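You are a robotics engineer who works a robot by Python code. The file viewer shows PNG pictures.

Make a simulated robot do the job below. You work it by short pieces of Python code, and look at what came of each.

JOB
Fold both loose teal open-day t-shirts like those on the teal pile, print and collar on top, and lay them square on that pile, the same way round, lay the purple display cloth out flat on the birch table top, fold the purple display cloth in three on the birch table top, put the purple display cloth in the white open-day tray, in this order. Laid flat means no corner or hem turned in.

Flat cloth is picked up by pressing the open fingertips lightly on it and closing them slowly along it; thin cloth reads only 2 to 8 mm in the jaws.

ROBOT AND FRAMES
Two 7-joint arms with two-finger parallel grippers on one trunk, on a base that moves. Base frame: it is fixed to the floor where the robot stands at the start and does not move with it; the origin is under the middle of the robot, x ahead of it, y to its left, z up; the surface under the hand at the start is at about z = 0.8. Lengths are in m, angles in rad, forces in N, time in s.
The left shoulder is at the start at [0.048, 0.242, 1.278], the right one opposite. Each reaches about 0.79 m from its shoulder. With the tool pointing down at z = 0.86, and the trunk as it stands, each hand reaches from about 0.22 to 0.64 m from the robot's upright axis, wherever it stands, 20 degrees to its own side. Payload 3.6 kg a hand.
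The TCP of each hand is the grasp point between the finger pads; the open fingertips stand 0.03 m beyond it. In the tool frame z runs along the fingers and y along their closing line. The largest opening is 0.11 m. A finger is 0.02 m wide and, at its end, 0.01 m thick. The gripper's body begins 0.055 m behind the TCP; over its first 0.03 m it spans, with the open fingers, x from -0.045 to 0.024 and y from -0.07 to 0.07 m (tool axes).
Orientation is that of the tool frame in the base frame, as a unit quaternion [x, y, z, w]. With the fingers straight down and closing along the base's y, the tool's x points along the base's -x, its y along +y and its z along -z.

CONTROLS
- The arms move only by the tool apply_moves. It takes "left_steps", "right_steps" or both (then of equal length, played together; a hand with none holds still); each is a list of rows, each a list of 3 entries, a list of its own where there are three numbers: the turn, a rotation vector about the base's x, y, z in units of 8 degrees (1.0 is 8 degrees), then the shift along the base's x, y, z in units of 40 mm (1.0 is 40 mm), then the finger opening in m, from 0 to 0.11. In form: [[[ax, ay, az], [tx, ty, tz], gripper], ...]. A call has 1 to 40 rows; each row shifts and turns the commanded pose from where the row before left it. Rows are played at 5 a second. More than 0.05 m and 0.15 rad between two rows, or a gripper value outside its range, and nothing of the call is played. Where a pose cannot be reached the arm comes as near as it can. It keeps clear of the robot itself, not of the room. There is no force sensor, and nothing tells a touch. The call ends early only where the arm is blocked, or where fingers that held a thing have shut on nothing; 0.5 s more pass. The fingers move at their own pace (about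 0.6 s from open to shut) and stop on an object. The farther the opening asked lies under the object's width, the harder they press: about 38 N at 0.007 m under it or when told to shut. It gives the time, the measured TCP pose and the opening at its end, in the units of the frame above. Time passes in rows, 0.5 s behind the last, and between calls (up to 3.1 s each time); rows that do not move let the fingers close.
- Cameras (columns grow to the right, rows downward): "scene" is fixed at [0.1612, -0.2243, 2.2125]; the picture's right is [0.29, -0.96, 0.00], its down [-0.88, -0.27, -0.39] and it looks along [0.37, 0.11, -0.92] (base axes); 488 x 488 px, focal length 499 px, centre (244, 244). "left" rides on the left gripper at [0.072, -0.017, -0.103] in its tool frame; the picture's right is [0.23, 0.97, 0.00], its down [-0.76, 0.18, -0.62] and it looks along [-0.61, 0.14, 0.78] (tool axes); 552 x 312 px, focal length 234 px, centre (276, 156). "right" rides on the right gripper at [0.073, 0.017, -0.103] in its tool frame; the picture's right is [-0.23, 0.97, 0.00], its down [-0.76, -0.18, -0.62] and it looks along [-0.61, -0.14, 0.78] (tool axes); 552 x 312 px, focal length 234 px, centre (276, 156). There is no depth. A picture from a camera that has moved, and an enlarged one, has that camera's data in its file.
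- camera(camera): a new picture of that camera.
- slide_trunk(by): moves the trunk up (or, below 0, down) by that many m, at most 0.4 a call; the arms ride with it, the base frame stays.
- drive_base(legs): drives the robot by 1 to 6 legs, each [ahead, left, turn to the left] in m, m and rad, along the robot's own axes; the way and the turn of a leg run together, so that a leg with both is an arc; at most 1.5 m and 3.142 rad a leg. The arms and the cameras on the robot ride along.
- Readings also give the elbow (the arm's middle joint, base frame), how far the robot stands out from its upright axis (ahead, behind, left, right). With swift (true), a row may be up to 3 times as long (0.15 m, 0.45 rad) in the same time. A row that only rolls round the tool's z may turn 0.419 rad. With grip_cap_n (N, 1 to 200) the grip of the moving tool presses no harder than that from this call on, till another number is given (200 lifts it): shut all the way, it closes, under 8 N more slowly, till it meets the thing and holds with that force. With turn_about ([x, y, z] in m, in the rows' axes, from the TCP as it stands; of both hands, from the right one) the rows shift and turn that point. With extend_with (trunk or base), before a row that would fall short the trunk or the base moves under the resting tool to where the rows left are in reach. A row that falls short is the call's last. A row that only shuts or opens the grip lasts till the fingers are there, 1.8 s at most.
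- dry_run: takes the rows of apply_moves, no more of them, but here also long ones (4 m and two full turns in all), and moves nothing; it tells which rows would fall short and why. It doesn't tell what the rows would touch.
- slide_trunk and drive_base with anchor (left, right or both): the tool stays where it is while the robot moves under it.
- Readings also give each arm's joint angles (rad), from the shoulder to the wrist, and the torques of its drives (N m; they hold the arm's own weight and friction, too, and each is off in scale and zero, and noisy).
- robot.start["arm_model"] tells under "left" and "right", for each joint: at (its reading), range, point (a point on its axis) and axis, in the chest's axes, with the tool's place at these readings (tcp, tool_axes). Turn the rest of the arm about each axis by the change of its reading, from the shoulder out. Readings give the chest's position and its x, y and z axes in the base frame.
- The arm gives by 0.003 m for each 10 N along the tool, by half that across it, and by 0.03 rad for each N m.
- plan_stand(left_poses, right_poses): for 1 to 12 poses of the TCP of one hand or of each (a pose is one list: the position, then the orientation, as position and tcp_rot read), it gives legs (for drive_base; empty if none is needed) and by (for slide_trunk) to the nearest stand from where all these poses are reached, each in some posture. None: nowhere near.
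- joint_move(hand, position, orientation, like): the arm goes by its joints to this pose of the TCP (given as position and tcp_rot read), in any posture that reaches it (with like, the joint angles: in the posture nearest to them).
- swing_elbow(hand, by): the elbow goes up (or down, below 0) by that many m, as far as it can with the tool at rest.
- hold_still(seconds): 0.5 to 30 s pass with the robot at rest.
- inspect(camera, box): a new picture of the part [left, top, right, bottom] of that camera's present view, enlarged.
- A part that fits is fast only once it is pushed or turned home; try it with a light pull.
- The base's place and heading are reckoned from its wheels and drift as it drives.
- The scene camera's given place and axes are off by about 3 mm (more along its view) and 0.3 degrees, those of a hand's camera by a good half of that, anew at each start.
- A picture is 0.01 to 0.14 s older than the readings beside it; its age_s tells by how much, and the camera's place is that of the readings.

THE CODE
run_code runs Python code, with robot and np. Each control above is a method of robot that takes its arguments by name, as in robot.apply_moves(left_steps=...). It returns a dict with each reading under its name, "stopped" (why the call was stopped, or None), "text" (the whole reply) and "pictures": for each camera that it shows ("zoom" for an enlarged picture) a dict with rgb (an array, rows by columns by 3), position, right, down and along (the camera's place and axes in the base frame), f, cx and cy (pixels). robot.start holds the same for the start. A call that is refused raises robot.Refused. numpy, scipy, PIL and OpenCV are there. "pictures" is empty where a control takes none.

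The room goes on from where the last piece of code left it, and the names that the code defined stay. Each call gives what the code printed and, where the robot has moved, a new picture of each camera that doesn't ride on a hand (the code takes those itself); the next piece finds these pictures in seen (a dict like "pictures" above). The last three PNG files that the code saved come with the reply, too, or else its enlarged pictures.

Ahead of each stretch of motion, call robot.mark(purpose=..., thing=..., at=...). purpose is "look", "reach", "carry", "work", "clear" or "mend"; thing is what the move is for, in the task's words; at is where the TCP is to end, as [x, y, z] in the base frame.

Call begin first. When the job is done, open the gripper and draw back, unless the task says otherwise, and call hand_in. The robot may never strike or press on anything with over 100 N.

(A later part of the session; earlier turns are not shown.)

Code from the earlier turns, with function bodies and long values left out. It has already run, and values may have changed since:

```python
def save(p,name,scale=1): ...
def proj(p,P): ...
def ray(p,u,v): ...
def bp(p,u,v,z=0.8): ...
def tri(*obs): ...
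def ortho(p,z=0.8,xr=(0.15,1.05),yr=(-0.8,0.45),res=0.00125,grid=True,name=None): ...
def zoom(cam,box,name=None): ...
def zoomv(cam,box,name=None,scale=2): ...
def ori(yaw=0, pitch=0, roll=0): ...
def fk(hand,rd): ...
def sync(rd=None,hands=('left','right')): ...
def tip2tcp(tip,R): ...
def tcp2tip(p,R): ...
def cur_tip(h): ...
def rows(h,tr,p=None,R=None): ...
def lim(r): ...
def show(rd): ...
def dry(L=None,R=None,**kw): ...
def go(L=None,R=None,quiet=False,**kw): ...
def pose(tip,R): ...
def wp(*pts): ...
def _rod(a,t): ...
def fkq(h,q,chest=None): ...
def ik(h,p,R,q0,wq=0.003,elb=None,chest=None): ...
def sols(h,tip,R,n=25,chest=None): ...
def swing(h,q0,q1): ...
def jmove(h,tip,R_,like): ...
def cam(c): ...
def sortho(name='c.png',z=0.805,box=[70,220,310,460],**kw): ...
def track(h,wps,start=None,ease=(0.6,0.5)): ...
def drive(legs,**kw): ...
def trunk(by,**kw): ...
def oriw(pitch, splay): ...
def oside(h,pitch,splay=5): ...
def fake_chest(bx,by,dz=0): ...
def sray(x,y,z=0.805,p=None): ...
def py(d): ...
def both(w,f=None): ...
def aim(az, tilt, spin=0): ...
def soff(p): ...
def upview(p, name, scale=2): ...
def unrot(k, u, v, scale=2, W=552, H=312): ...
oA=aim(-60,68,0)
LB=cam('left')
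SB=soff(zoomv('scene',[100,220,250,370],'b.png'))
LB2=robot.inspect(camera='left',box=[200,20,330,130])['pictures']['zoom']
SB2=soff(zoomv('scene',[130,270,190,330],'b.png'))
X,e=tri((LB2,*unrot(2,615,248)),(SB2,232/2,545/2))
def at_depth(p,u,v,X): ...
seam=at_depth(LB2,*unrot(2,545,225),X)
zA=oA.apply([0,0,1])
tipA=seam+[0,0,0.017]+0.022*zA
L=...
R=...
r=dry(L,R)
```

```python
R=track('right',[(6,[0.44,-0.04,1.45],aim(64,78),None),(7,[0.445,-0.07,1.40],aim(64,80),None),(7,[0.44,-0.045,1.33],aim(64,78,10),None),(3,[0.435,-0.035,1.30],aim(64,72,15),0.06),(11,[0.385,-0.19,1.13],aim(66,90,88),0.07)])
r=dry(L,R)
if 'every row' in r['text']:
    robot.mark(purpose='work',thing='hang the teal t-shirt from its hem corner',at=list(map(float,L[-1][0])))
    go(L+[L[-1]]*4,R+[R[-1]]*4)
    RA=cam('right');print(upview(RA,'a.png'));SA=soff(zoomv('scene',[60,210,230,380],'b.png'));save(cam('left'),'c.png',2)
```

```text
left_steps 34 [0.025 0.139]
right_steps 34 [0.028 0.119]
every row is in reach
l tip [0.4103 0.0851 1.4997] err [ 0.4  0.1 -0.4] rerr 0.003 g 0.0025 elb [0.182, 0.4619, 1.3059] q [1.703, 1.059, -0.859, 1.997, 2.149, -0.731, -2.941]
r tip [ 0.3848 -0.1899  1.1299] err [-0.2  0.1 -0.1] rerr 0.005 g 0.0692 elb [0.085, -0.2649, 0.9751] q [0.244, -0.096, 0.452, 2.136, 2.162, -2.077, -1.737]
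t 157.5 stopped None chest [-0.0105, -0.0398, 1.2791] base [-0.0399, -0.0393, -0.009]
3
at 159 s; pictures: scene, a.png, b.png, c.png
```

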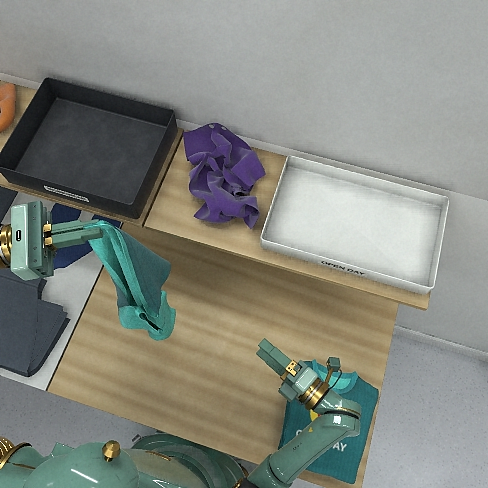

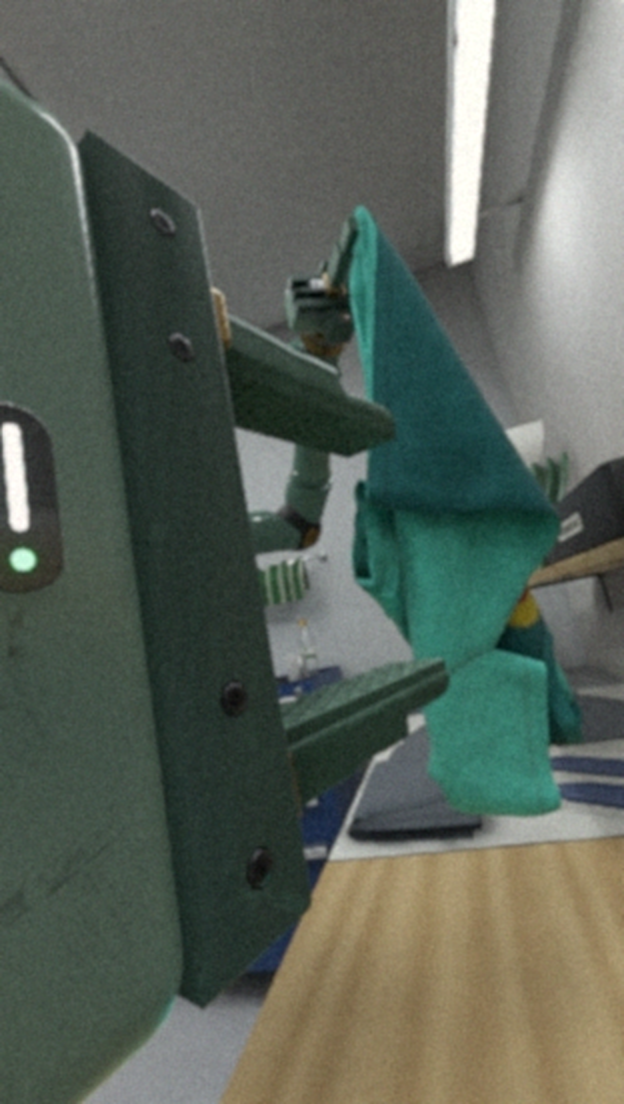

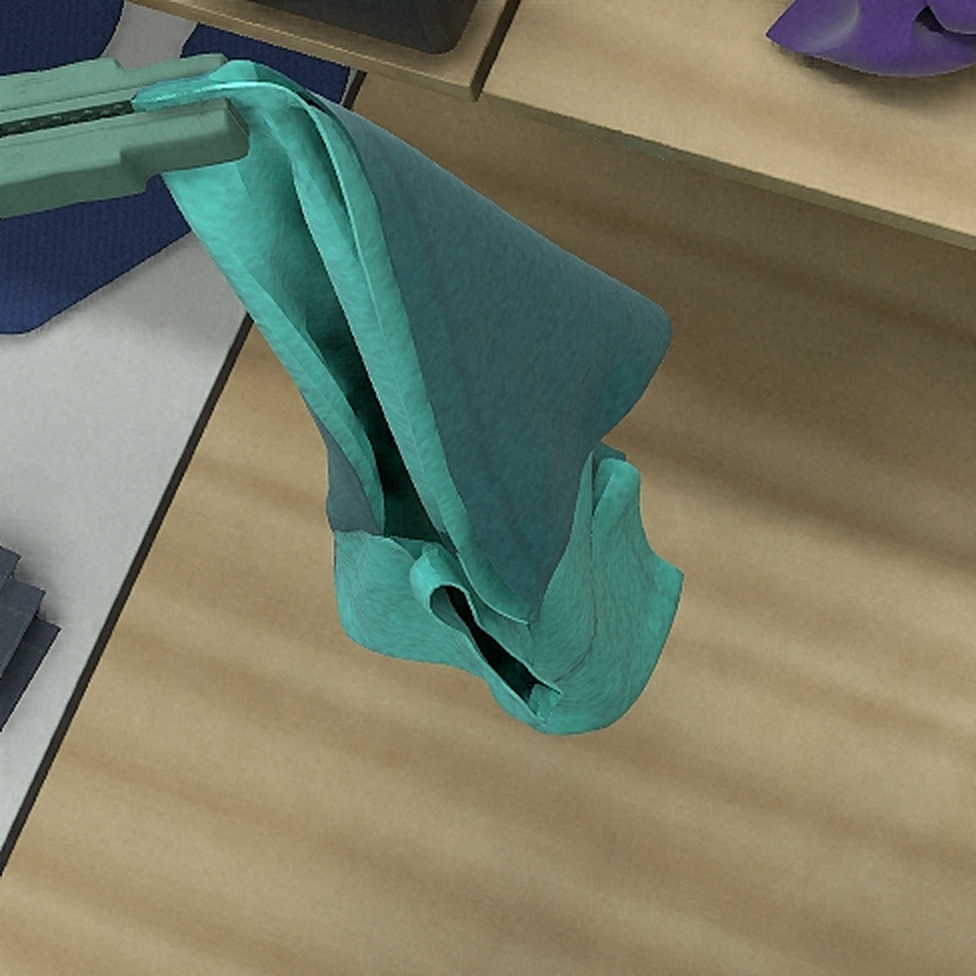

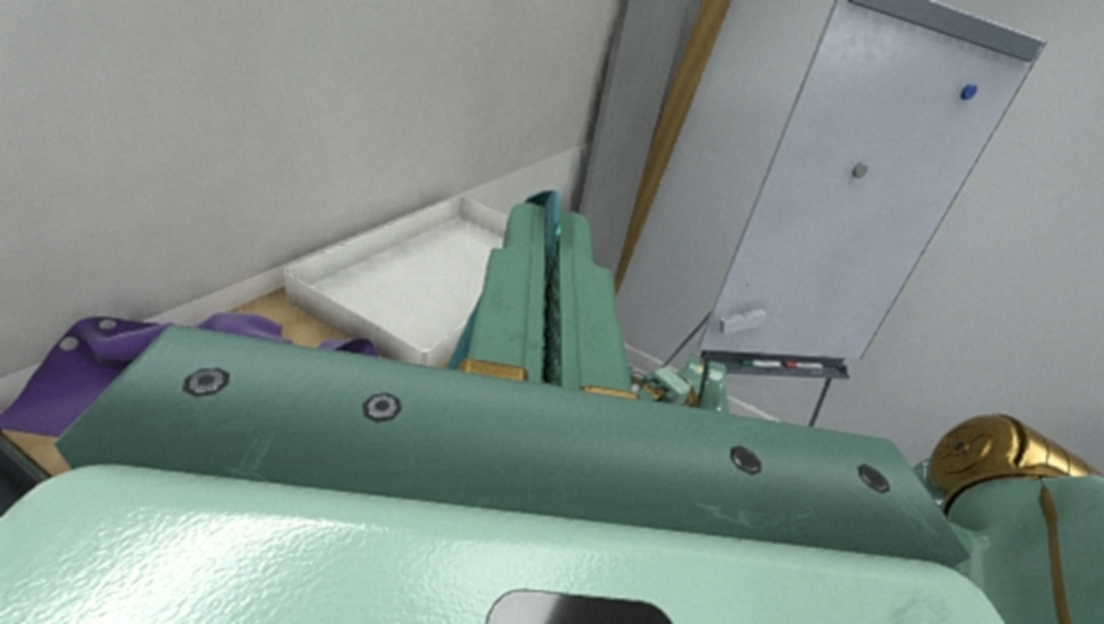

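```python
RA=robot.inspect(camera='right',box=[210,60,330,150])['pictures']['zoom'];k=upview(RA,'a.png')
SA=soff(zoomv('scene',[110,280,185,355],'b.png'))
RW=cam('right')
print(k,tri((RW,*unrot(3,368,508)),(SA,*proj(SA,bp(soff(robot.camera(camera='scene')['pictures']['scene']),60+528*170/976,210+622*170/976,1.15)))))
```

```text
3 (array([0.35919835, 0.03737915, 1.19844244]), [array([0.1, 0.3]), array([ 0.4, -1.6])])
at 161 s; pictures: a.png, b.png
```

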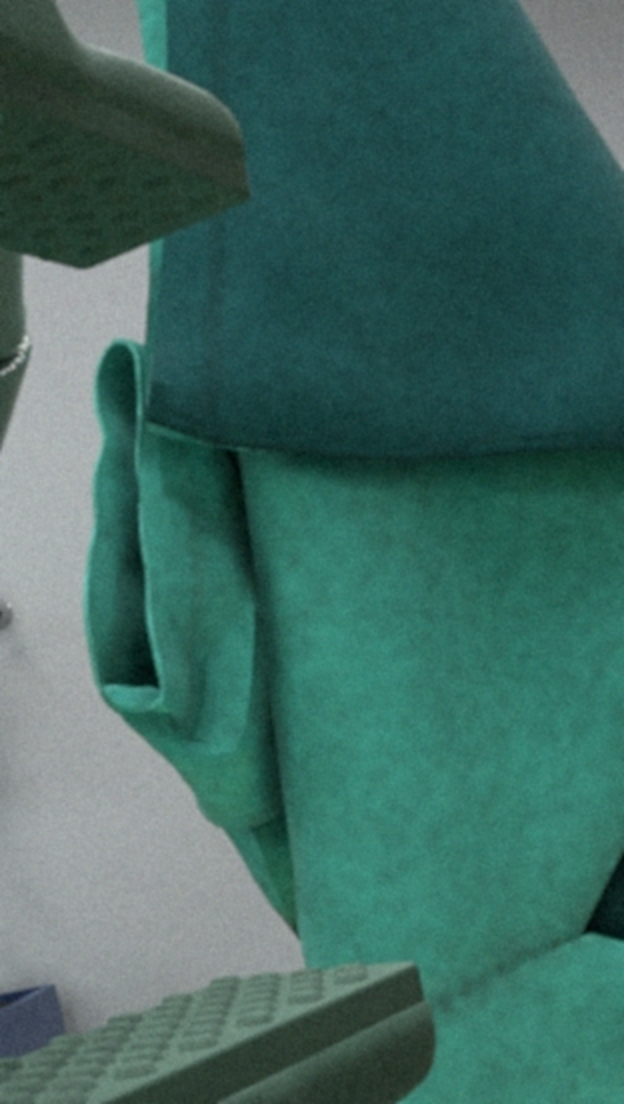

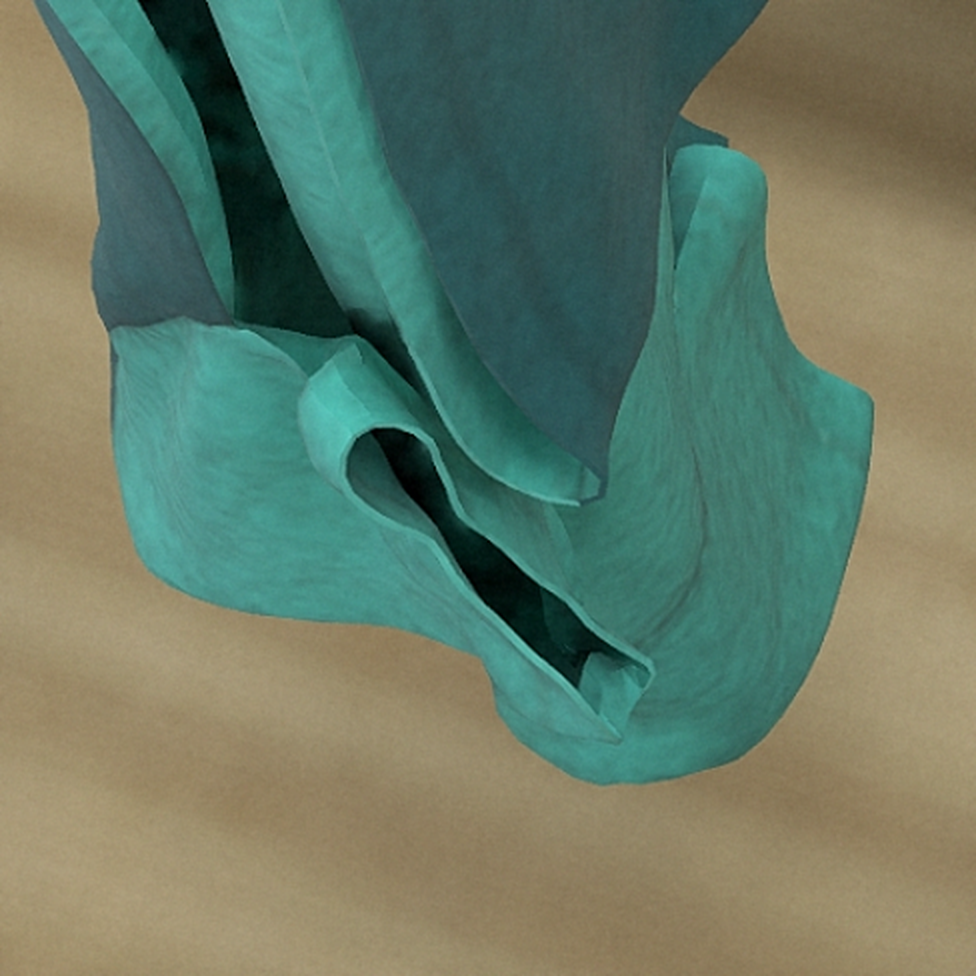

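```python
def epi(pa,ua,pb,poly):
    # point on polyline `poly` (pixels in pb) that best meets the ray ua of pa
    best=None;poly=np.array(poly,float)
    for a,b in zip(poly[:-1],poly[1:]):
        for t in np.linspace(0,1,40):
            q=a+(b-a)*t;X,e=tri((pa,*ua),(pb,*q));s=np.abs(e[0]).sum()
            if best is None or s<best[0]: best=(s,X)
    return best[1].round(3),round(best[0],1)
B,e=tri((RA,*unrot(3,147,422)),(SA,603/2,497/2));print(B,e)
sp=np.array([(603,497),(620,415),(655,330),(668,140),(700,70)])/2
for u,v in((240,450),(330,457),(450,455)): print(epi(RA,unrot(3,u,v),SA,sp))
hp=np.array([(603,497),(540,440),(470,340),(415,215),(340,0)])/2
for u,v in((160,250),(166,20)): print(epi(RA,unrot(3,u,v),SA,hp))
print('cuff',tri((RA,*unrot(3,165,705)),(SA,652/2,668/2)),tri((RA,*unrot(3,125,342)),(SA,380/2,425/2)))
```

```text
[0.36072851 0.02804433 1.20116691] [array([-0.3, -0.8]), array([-0.3,  1.2])]
(array([0.379, 0.033, 1.19 ]), np.float64(0.2))
(array([0.399, 0.036, 1.184]), np.float64(0.1))
(array([0.425, 0.045, 1.179]), np.float64(0.2))
(array([0.371, 0.047, 1.247]), np.float64(0.2))
(array([0.386, 0.054, 1.308]), np.float64(0.1))
cuff (array([0.34944474, 0.0259722 , 1.13606402]), [array([0.6, 1.4]), array([ 0.4, -2. ])]) (array([0.35637027, 0.05818381, 1.22994504]), [array([0.2, 0.4]), array([ 0.2, -0.7])])
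at 161 s; pictures: none, as the robot has not moved
```

```python
oB=aim(40,113,180);fB=oB.apply([0,0,1]);lat=np.array([-np.sin(np.radians(40)),np.cos(np.radians(40)),0])
B0=B+np.array([0,0,0.006])-0.011*lat
R=track('right',[(7,[0.345,-0.09,1.16],aim(52,102,135),0.05),(7,B0-0.035*fB,oB,0.04)])
R2=R+track('right',[(4,B0+0.026*fB,None,None)],start=(B0-0.035*fB,oB,0.04))
r=dry(None,R2)
if 'every row' in r['text']:
    robot.mark(purpose='reach',thing='second hem corner of the hanging teal t-shirt',at=list(map(float,R2[-1][0])))
    go(None,R)
    RA=robot.inspect(camera='right',box=[196,20,366,170])['pictures']['zoom'];k=upview(RA,'a.png');print(k)
    SA=soff(zoomv('scene',[110,280,200,370],'b.png'))
```

```text
right_steps 18 [0.019 0.129]
every row is in reach
l tip [0.4102 0.0849 1.4997] err [ 0.3 -0.1 -0.4] rerr 0.003 g 0.0025 elb [0.182, 0.4619, 1.3059] q [1.705, 1.059, -0.859, 1.995, 2.15, -0.731, -2.939]
r tip [ 3.4310e-01 -1.1000e-03  1.1928e+00] err [-0.1  0.  -0.7] rerr 0.003 g 0.0402 elb [0.011, -0.3119, 0.9649] q [0.019, 0.159, -0.749, 2.337, -0.295, -0.272, -2.67]
t 167.4 stopped None chest [-0.0105, -0.0399, 1.2786] base [-0.0399, -0.0393, -0.009]
0
at 167 s; pictures: scene, a.png, b.png
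```

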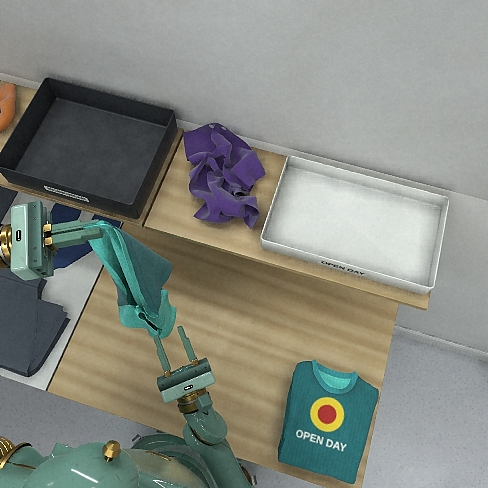

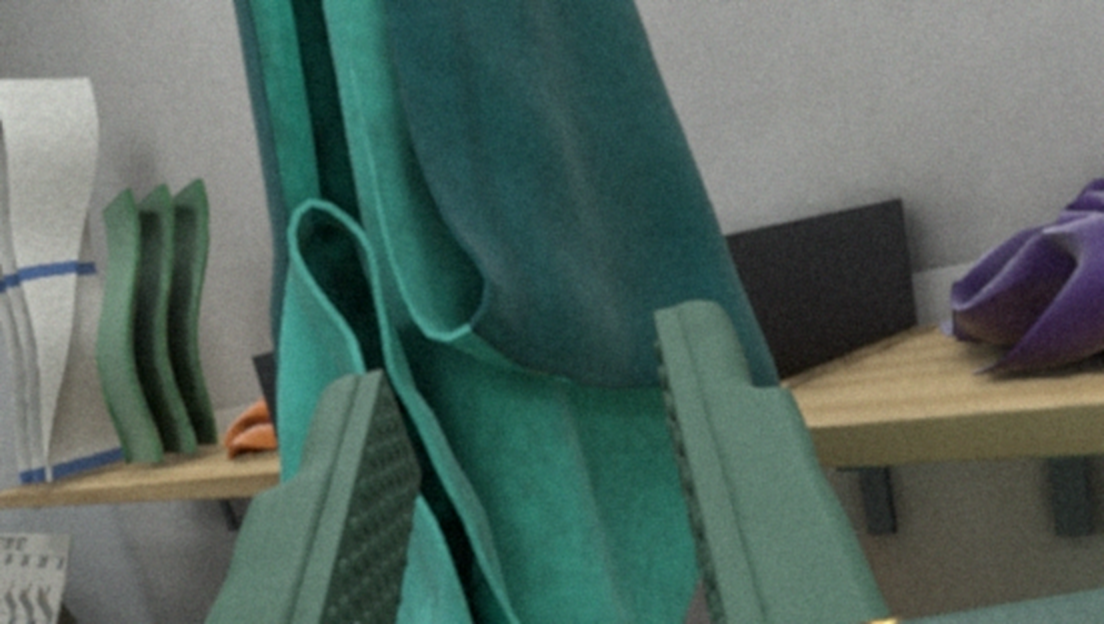

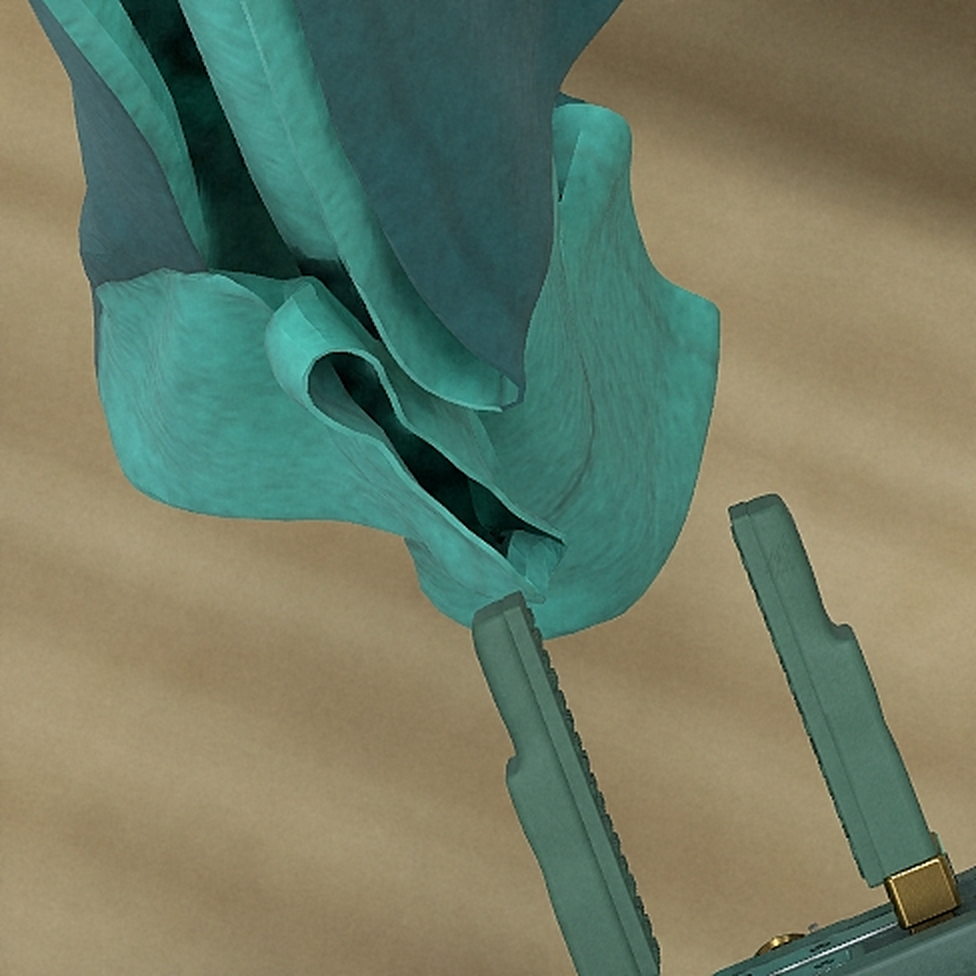

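```python
go(None,track('right',[(5,B0+0.024*fB,None,None)]))
RA=robot.inspect(camera='right',box=[196,20,366,170])['pictures']['zoom'];k=upview(RA,'a.png')
SA=soff(zoomv('scene',[110,280,200,370],'b.png'))
```

```text
l tip [0.4102 0.0851 1.4997] err [ 0.3  0.1 -0.4] rerr 0.003 g 0.0025 elb [0.182, 0.4619, 1.3059] q [1.705, 1.059, -0.859, 1.995, 2.15, -0.731, -2.939]
r tip [0.3843 0.034  1.2166] err [-0.5  0.2  0.1] rerr 0.003 g 0.0402 elb [0.0721, -0.279, 0.971] q [0.22, 0.058, -0.785, 2.206, -0.295, -0.382, -2.569]
t 169.0 stopped None chest [-0.0106, -0.0398, 1.2786] base [-0.0399, -0.0393, -0.009]
at 170 s; pictures: scene, a.png, b.png
```

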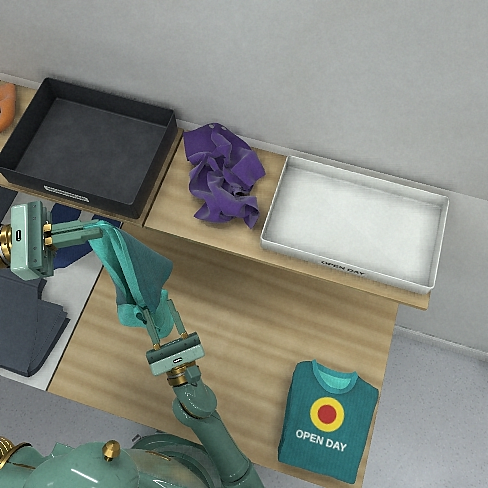

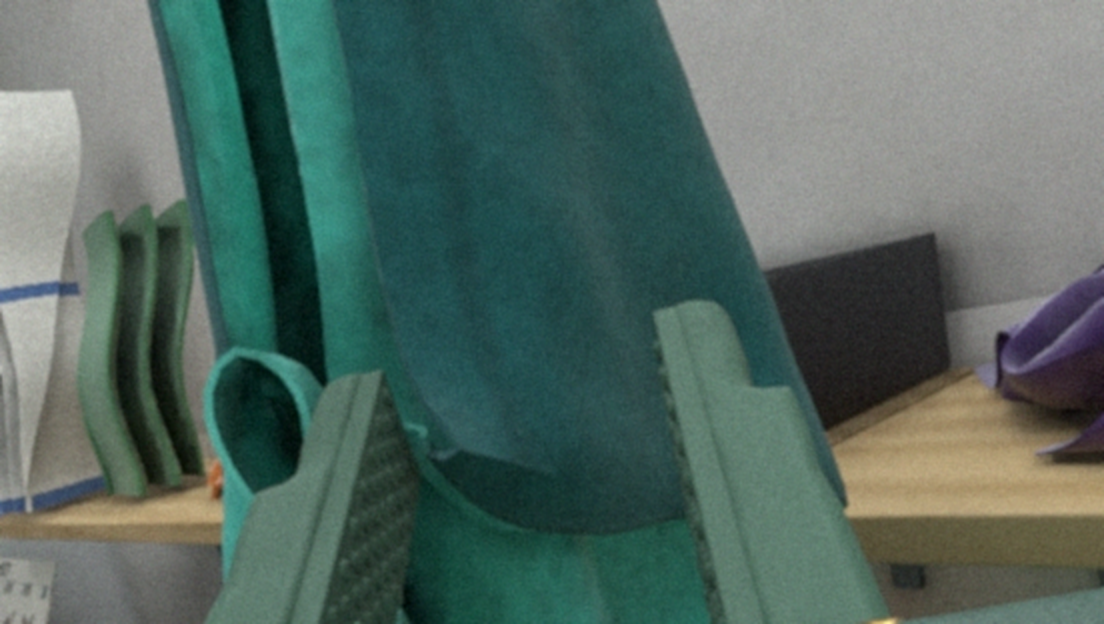

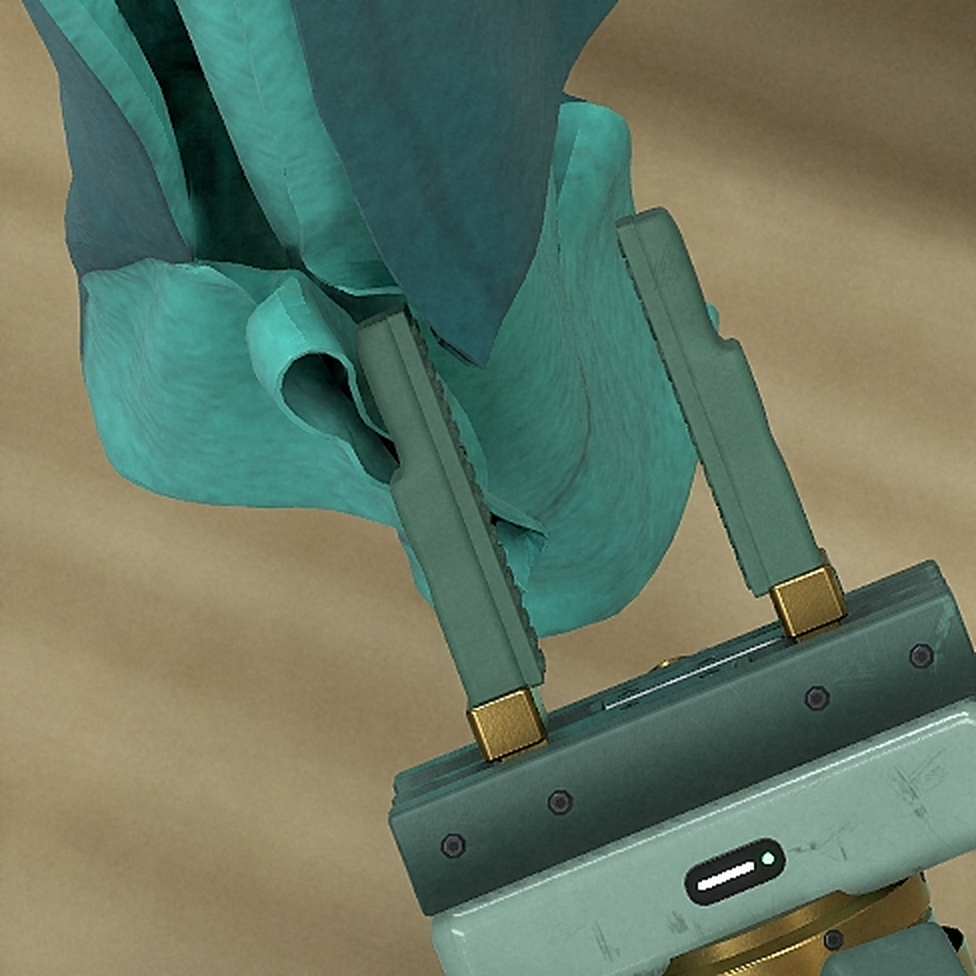

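```python
tipL_f=cur_tip('right')+0.02*lat
oB2=aim(18,110,180);fB2=oB2.apply([0,0,1]);lat2=np.array([-np.sin(np.radians(18)),np.cos(np.radians(18)),0])
t1=tipL_f+0.003*lat2-0.02*lat2
R=track('right',[(3,t1+0.003*fB2,oB2,None),(3,t1+0.016*fB2,None,None)])
r=dry(None,R)
if 'every row' in r['text']:
    go(None,R)
    RA=robot.inspect(camera='right',box=[196,20,366,170])['pictures']['zoom'];k=upview(RA,'a.png')
    SA=soff(zoomv('scene',[110,270,200,360],'b.png'))
```

```text
right_steps 6 [0.006 0.129]
right hand would fall short: row 3 (row 3: the arm would meet the robot's body; short by 0.002 m and 0.07 rad; another posture of the arm reaches the last pose; with extend_with the robot looks for a place from which the rows are in reach)
at 170 s; pictures: scene
```

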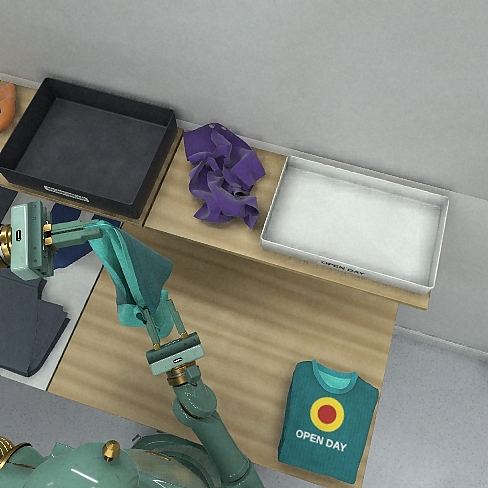

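```python
oB2=aim(25,110,180);fB2=aim(10,100,180).apply([0,0,1]);lat2=np.array([-np.sin(np.radians(25)),np.cos(np.radians(25)),0])
t1=tipL_f+0.002*lat2-0.02*lat2
R=track('right',[(3,t1+0.005*fB2,oB2,None),(3,t1+0.018*fB2,None,None)])
r=dry(None,R)
if 'every row' in r['text']:
    go(None,R)
    RA=robot.inspect(camera='right',box=[196,20,366,170])['pictures']['zoom'];k=upview(RA,'a.png')
    SA=soff(zoomv('scene',[110,270,200,360],'b.png'))
```

```text
right_steps 6 [0.006 0.089]
every row is in reach
l tip [0.4104 0.0851 1.4996] err [ 0.5  0.1 -0.5] rerr 0.003 g 0.0025 elb [0.182, 0.4619, 1.3059] q [1.705, 1.059, -0.859, 1.997, 2.15, -0.731, -2.939]
r tip [0.397  0.0359 1.2189] err [ 0.   0.  -0.8] rerr 0.002 g 0.0402 elb [0.094, -0.2582, 0.977] q [0.302, -0.002, -0.949, 2.166, -0.75, -0.775, -2.096]
t 171.8 stopped None chest [-0.0104, -0.0398, 1.2787] base [-0.0399, -0.0393, -0.009]
at 173 s; pictures: scene, a.png, b.png
```

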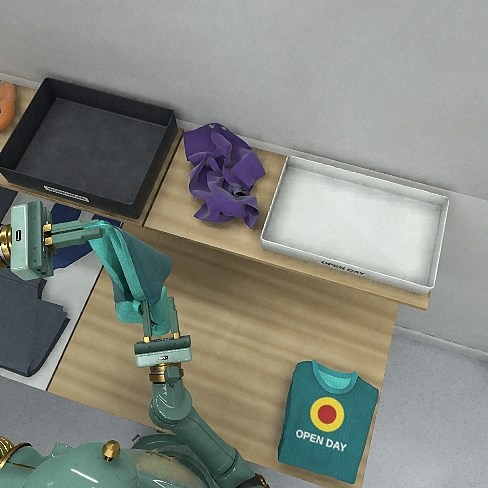

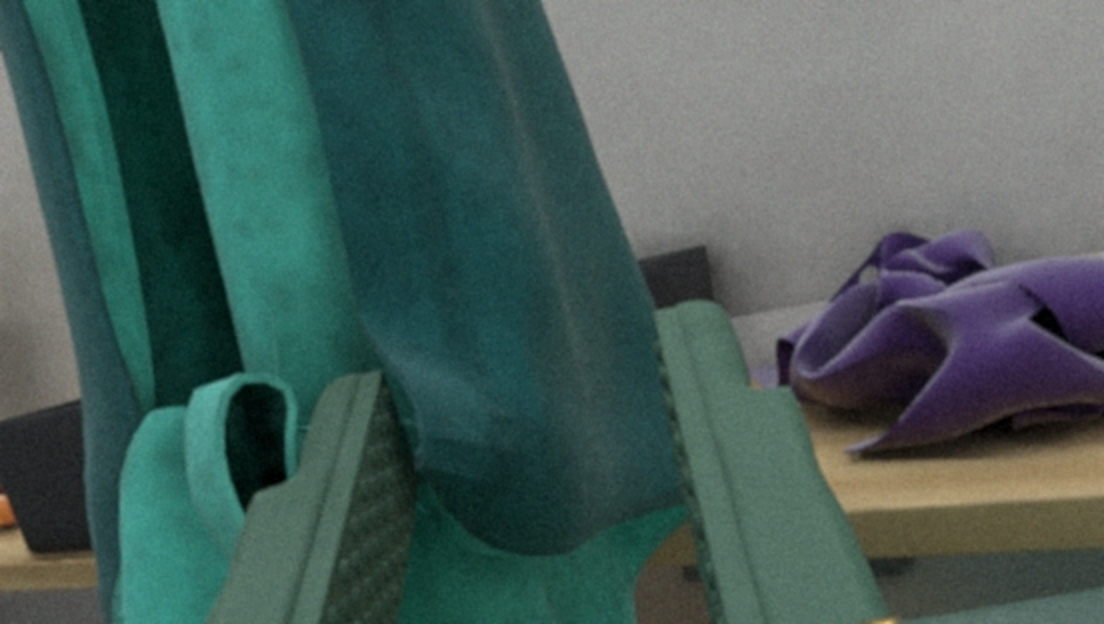

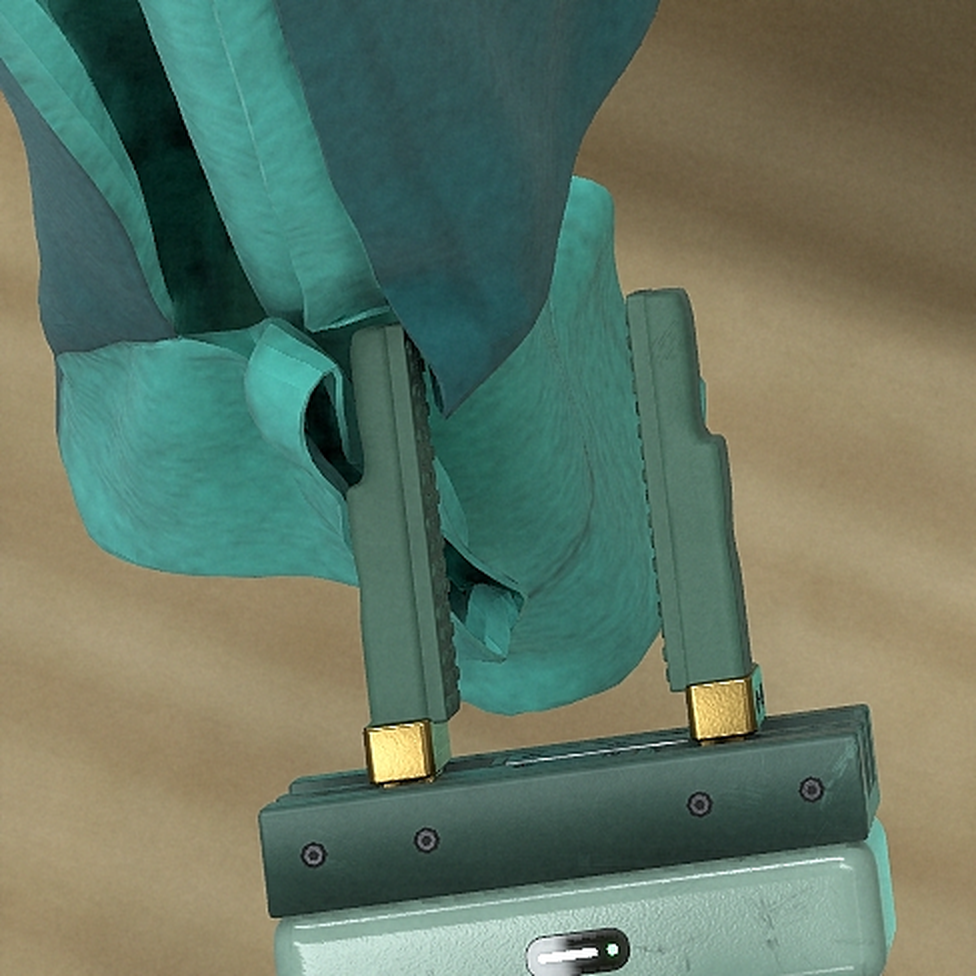

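```python
R=track('right',[(5,cur_tip('right')+0.018*lat2+0.002*fB2,None,0.0),(1,None,None,None)])
go(None,R)
RA=robot.inspect(camera='right',box=[196,20,366,170])['pictures']['zoom'];k=upview(RA,'a.png')
SA=soff(zoomv('scene',[110,270,200,360],'b.png'))
```

```text
l tip [0.4104 0.0853 1.4995] err [ 0.5  0.3 -0.5] rerr 0.003 g 0.0025 elb [0.182, 0.4619, 1.3059] q [1.705, 1.059, -0.859, 1.997, 2.15, -0.731, -2.939]
r tip [0.3914 0.0524 1.2198] err [ 0.1 -0.1 -0.2] rerr 0.003 g 0.0022 elb [0.0909, -0.2428, 0.9779] q [0.297, -0.049, -0.979, 2.133, -0.792, -0.785, -2.091]
t 174.9 stopped None chest [-0.0104, -0.0396, 1.2787] base [-0.0399, -0.0393, -0.009]
at 176 s; pictures: scene, a.png, b.png
```

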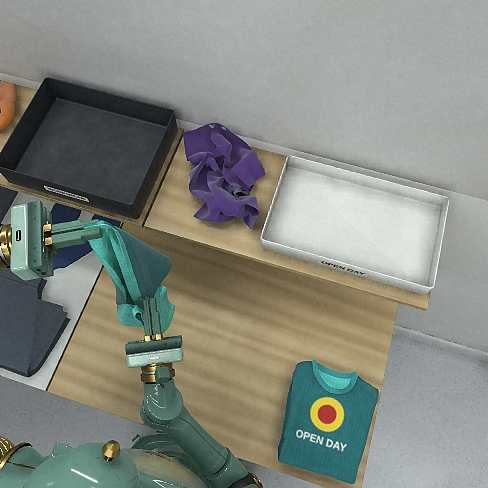

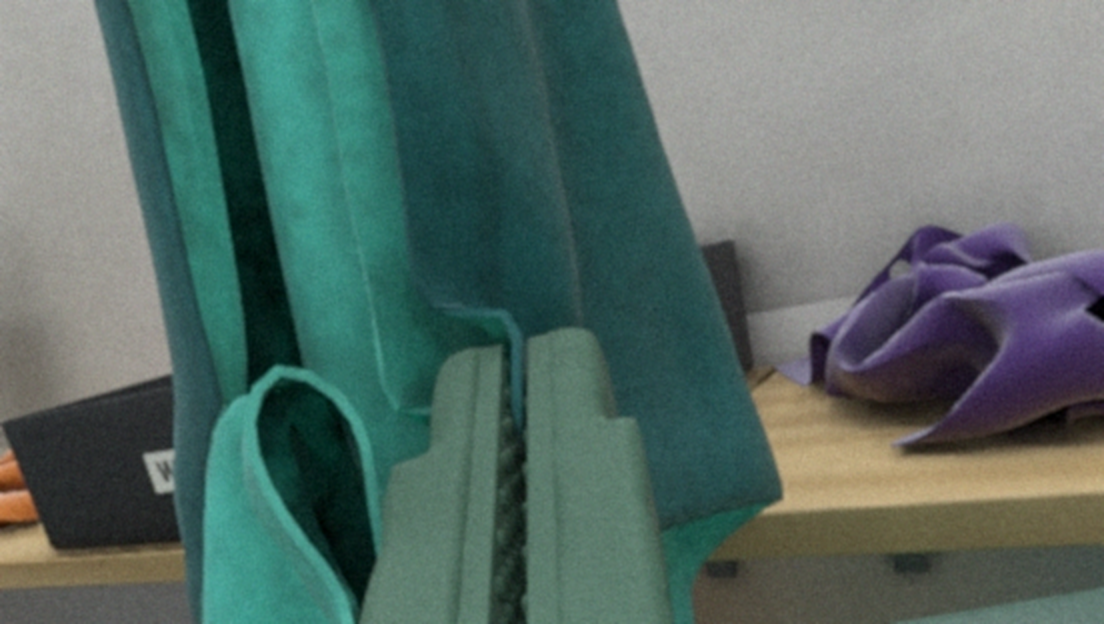

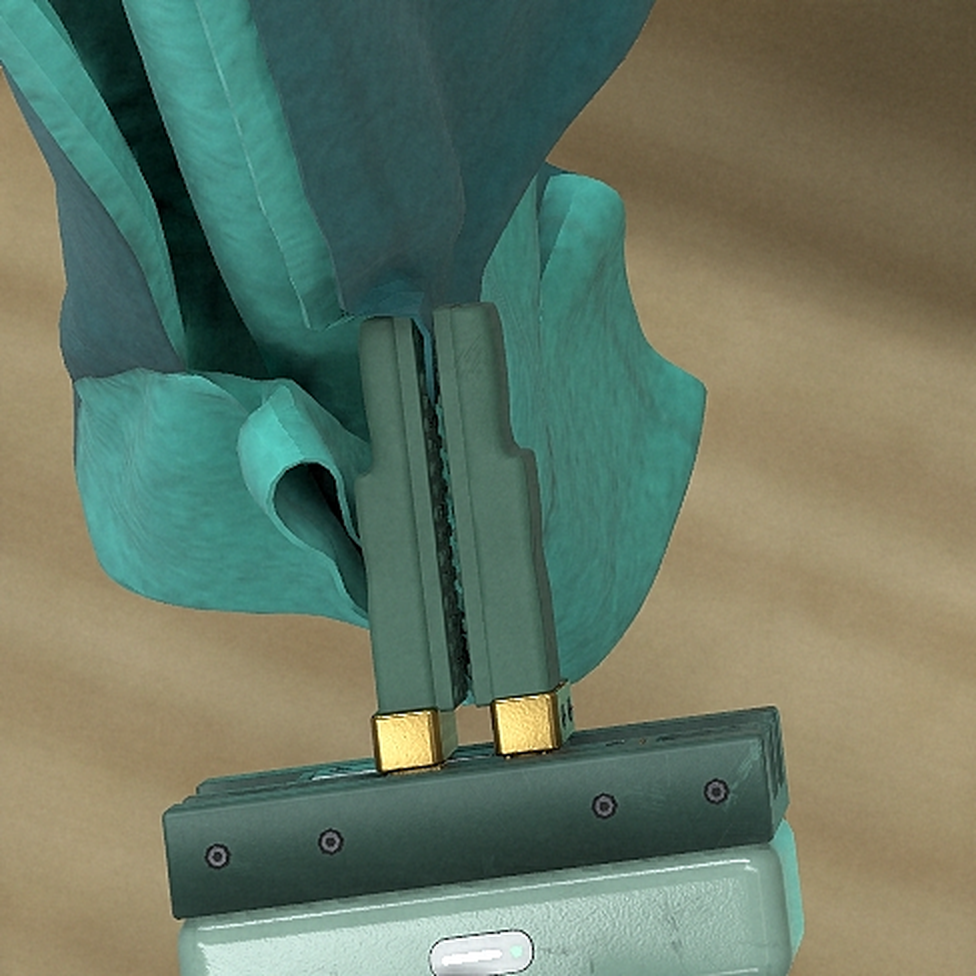

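```python
oLh=aim(-66,88,-176);oRh=aim(72,62,178)
L=track('left',[(8,[0.40,0.115,1.48],aim(-64,90,-178),None),(10,[0.385,0.122,1.46],oLh,None),(3,None,None,None)])
R=track('right',[(8,[0.375,-0.08,1.29],aim(50,92,180),None),(10,[0.385,-0.20,1.46],oRh,None),(3,None,None,None)])
print([round(float(np.linalg.norm(tcp2tip(a[0],a[1])-tcp2tip(b[0],b[1]))),2) for a,b in zip(L,R)])
r=dry(L,R)
```

```text
[0.28, 0.27, 0.27, 0.27, 0.27, 0.27, 0.27, 0.27, 0.27, 0.27, 0.28, 0.28, 0.29, 0.3, 0.31, 0.31, 0.32, 0.32, 0.32, 0.32, 0.32]
left_steps 21 [0.006 0.008]
right_steps 21 [0.029 0.067]
right hand would fall short: row 5, 6, 7, 8, 9, 10, 11, 12, 13 (row 5: joint 4 at its end (1 is at the shoulder); short by 0.004 m and 0.0 rad; another posture of the arm reaches the last pose; with extend_with the robot looks for a place from which the rows are in reach)
at 176 s; pictures: scene
```

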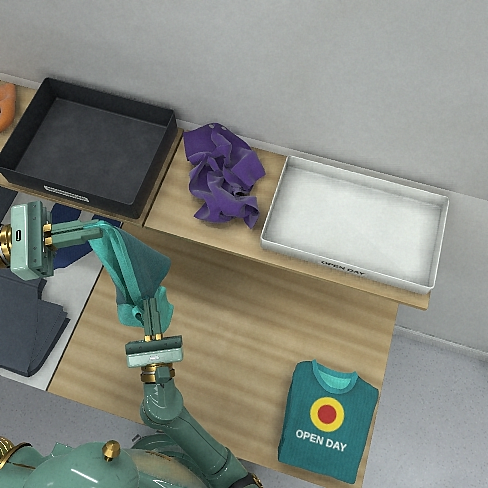

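```python
L=track('left',[(8,[0.43,0.115,1.48],aim(-62,90,-178),None),(10,[0.44,0.122,1.46],aim(-60,88,-174),None),(3,None,None,None)])
R=track('right',[(8,[0.42,-0.07,1.29],aim(54,92,180),None),(10,[0.44,-0.20,1.46],oRh,None),(3,None,None,None)])
r=dry(L,R)
if 'every row' in r['text']:
    robot.mark(purpose='work',thing='spread the teal t-shirt by its hem corners',at=list(map(float,R[-1][0])))
    go(L,R)
    zoomv('scene',[40,190,280,430],'a.png');save(cam('left'),'b.png',2);save(cam('right'),'c.png',2)
```

```text
left_steps 21 [0.006 0.009]
right_steps 21 [0.03  0.074]
every row is in reach
l tip [0.4404 0.1217 1.4595] err [ 0.4 -0.4 -0.4] rerr 0.003 g 0.0025 elb [0.203, 0.447, 1.246] q [1.349, 0.949, -0.461, 1.937, 2.122, -1.056, -2.82]
r tip [ 0.4402 -0.1999  1.4593] err [ 0.1  0.2 -0.7] rerr 0.005 g 0.0022 elb [0.2421, -0.484, 1.328] q [1.77, 0.757, -0.707, 1.499, 2.578, -1.798, -2.805]
t 180.5 stopped None chest [-0.0104, -0.0399, 1.2787] base [-0.0399, -0.0393, -0.009]
at 182 s; pictures: scene, a.png, b.png, c.png
```

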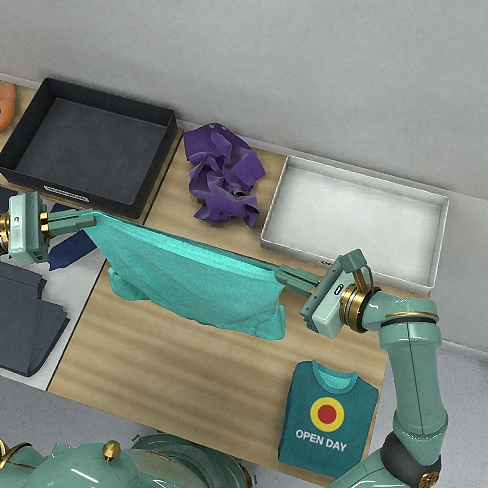

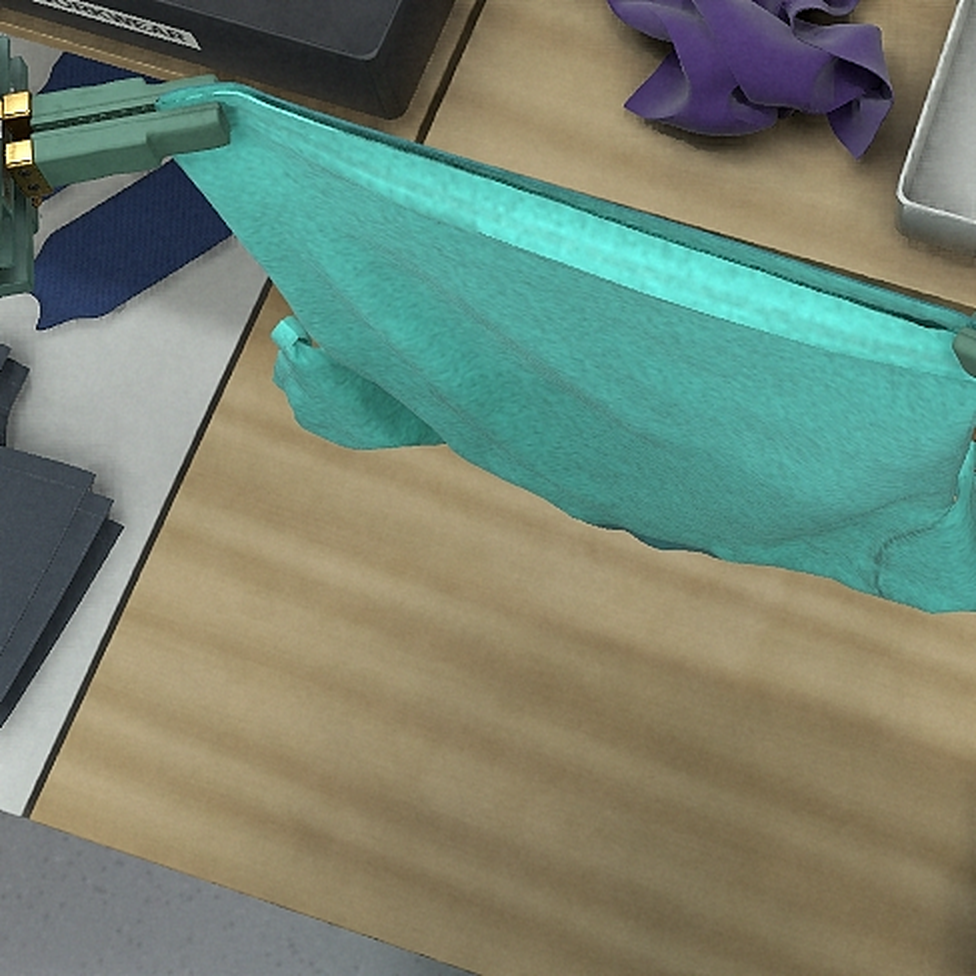

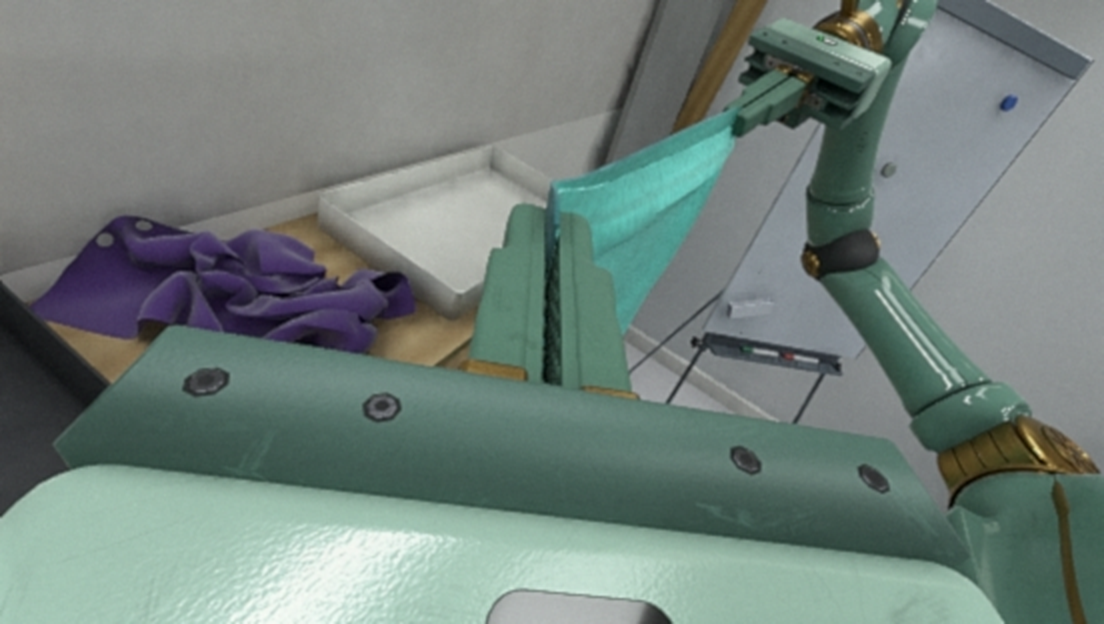

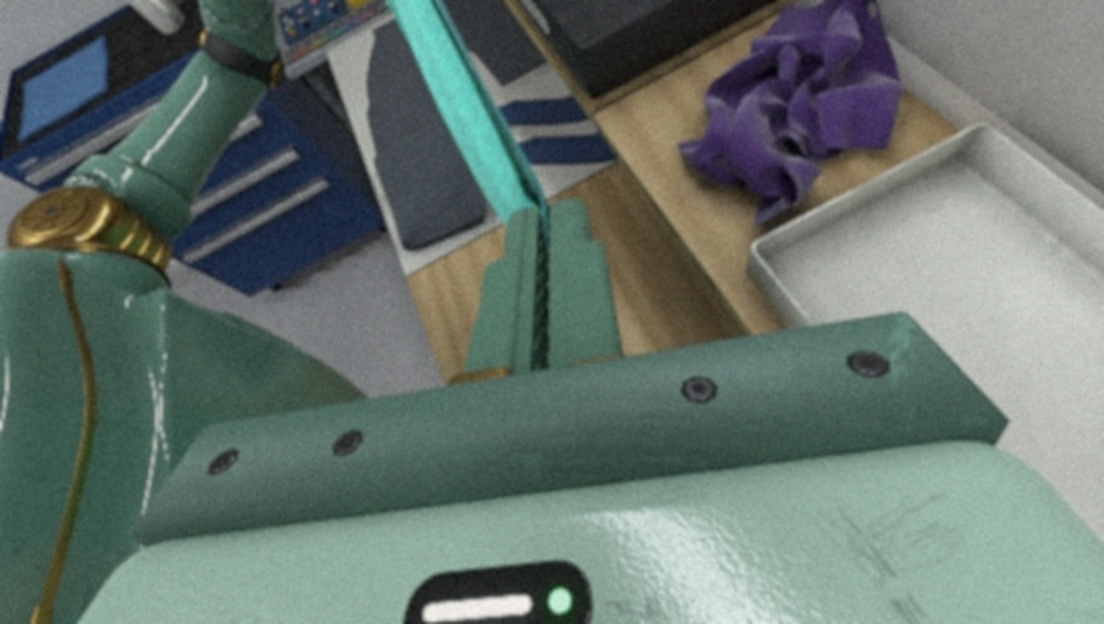

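```python
robot.mark(purpose='carry',thing='teal t-shirt, to lay it flat face down on the table',at=[0.58,0.21,0.83])
drive([[-0.285,0.072,0.009]])
yc=0.035
oL1=aim(-50,56,-100);oR1=aim(55,52,112)
L=track('left',[(10,[0.125,yc+0.162,1.14],aim(-58,78,-160),None),(10,[0.245,yc+0.163,0.875],oL1,None)])
R=track('right',[(10,[0.125,yc-0.162,1.14],aim(66,60,162),None),(10,[0.25,yc-0.163,0.875],oR1,None)])
r=dry(L,R)
```

```text
l tip [0.1572 0.197  1.4599] err [0. 0. 0.] rerr 0.000 g 0.0025 elb [-0.082, 0.5201, 1.2459] q [1.349, 0.949, -0.461, 1.937, 2.122, -1.056, -2.82]
r tip [ 0.1589 -0.124   1.4597] err [0. 0. 0.] rerr 0.000 g 0.0022 elb [-0.0361, -0.4099, 1.3278] q [1.77, 0.757, -0.707, 1.499, 2.576, -1.798, -2.805]
t 184.3 stopped None chest [-0.2923, 0.0324, 1.2786] base [-0.3226, 0.0334, 0.001]
left_steps 20 [0.036 0.117]
right_steps 20 [0.036 0.1  ]
every row is in reach
at 184 s; pictures: scene
```

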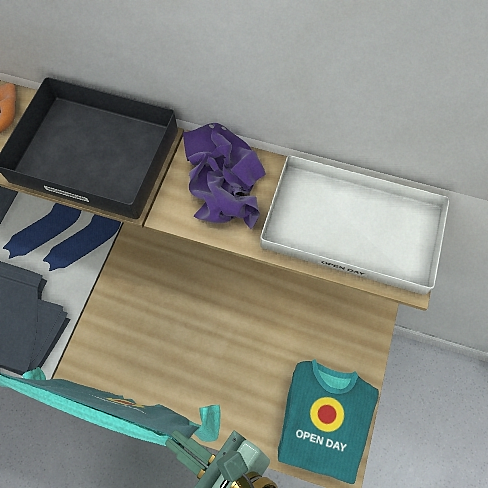

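```python
zoomv('scene',[0,270,260,488],'a.png');zoomv('scene',[150,380,250,480],'b.png')
```

```text
at 188 s; pictures: a.png, b.png
```

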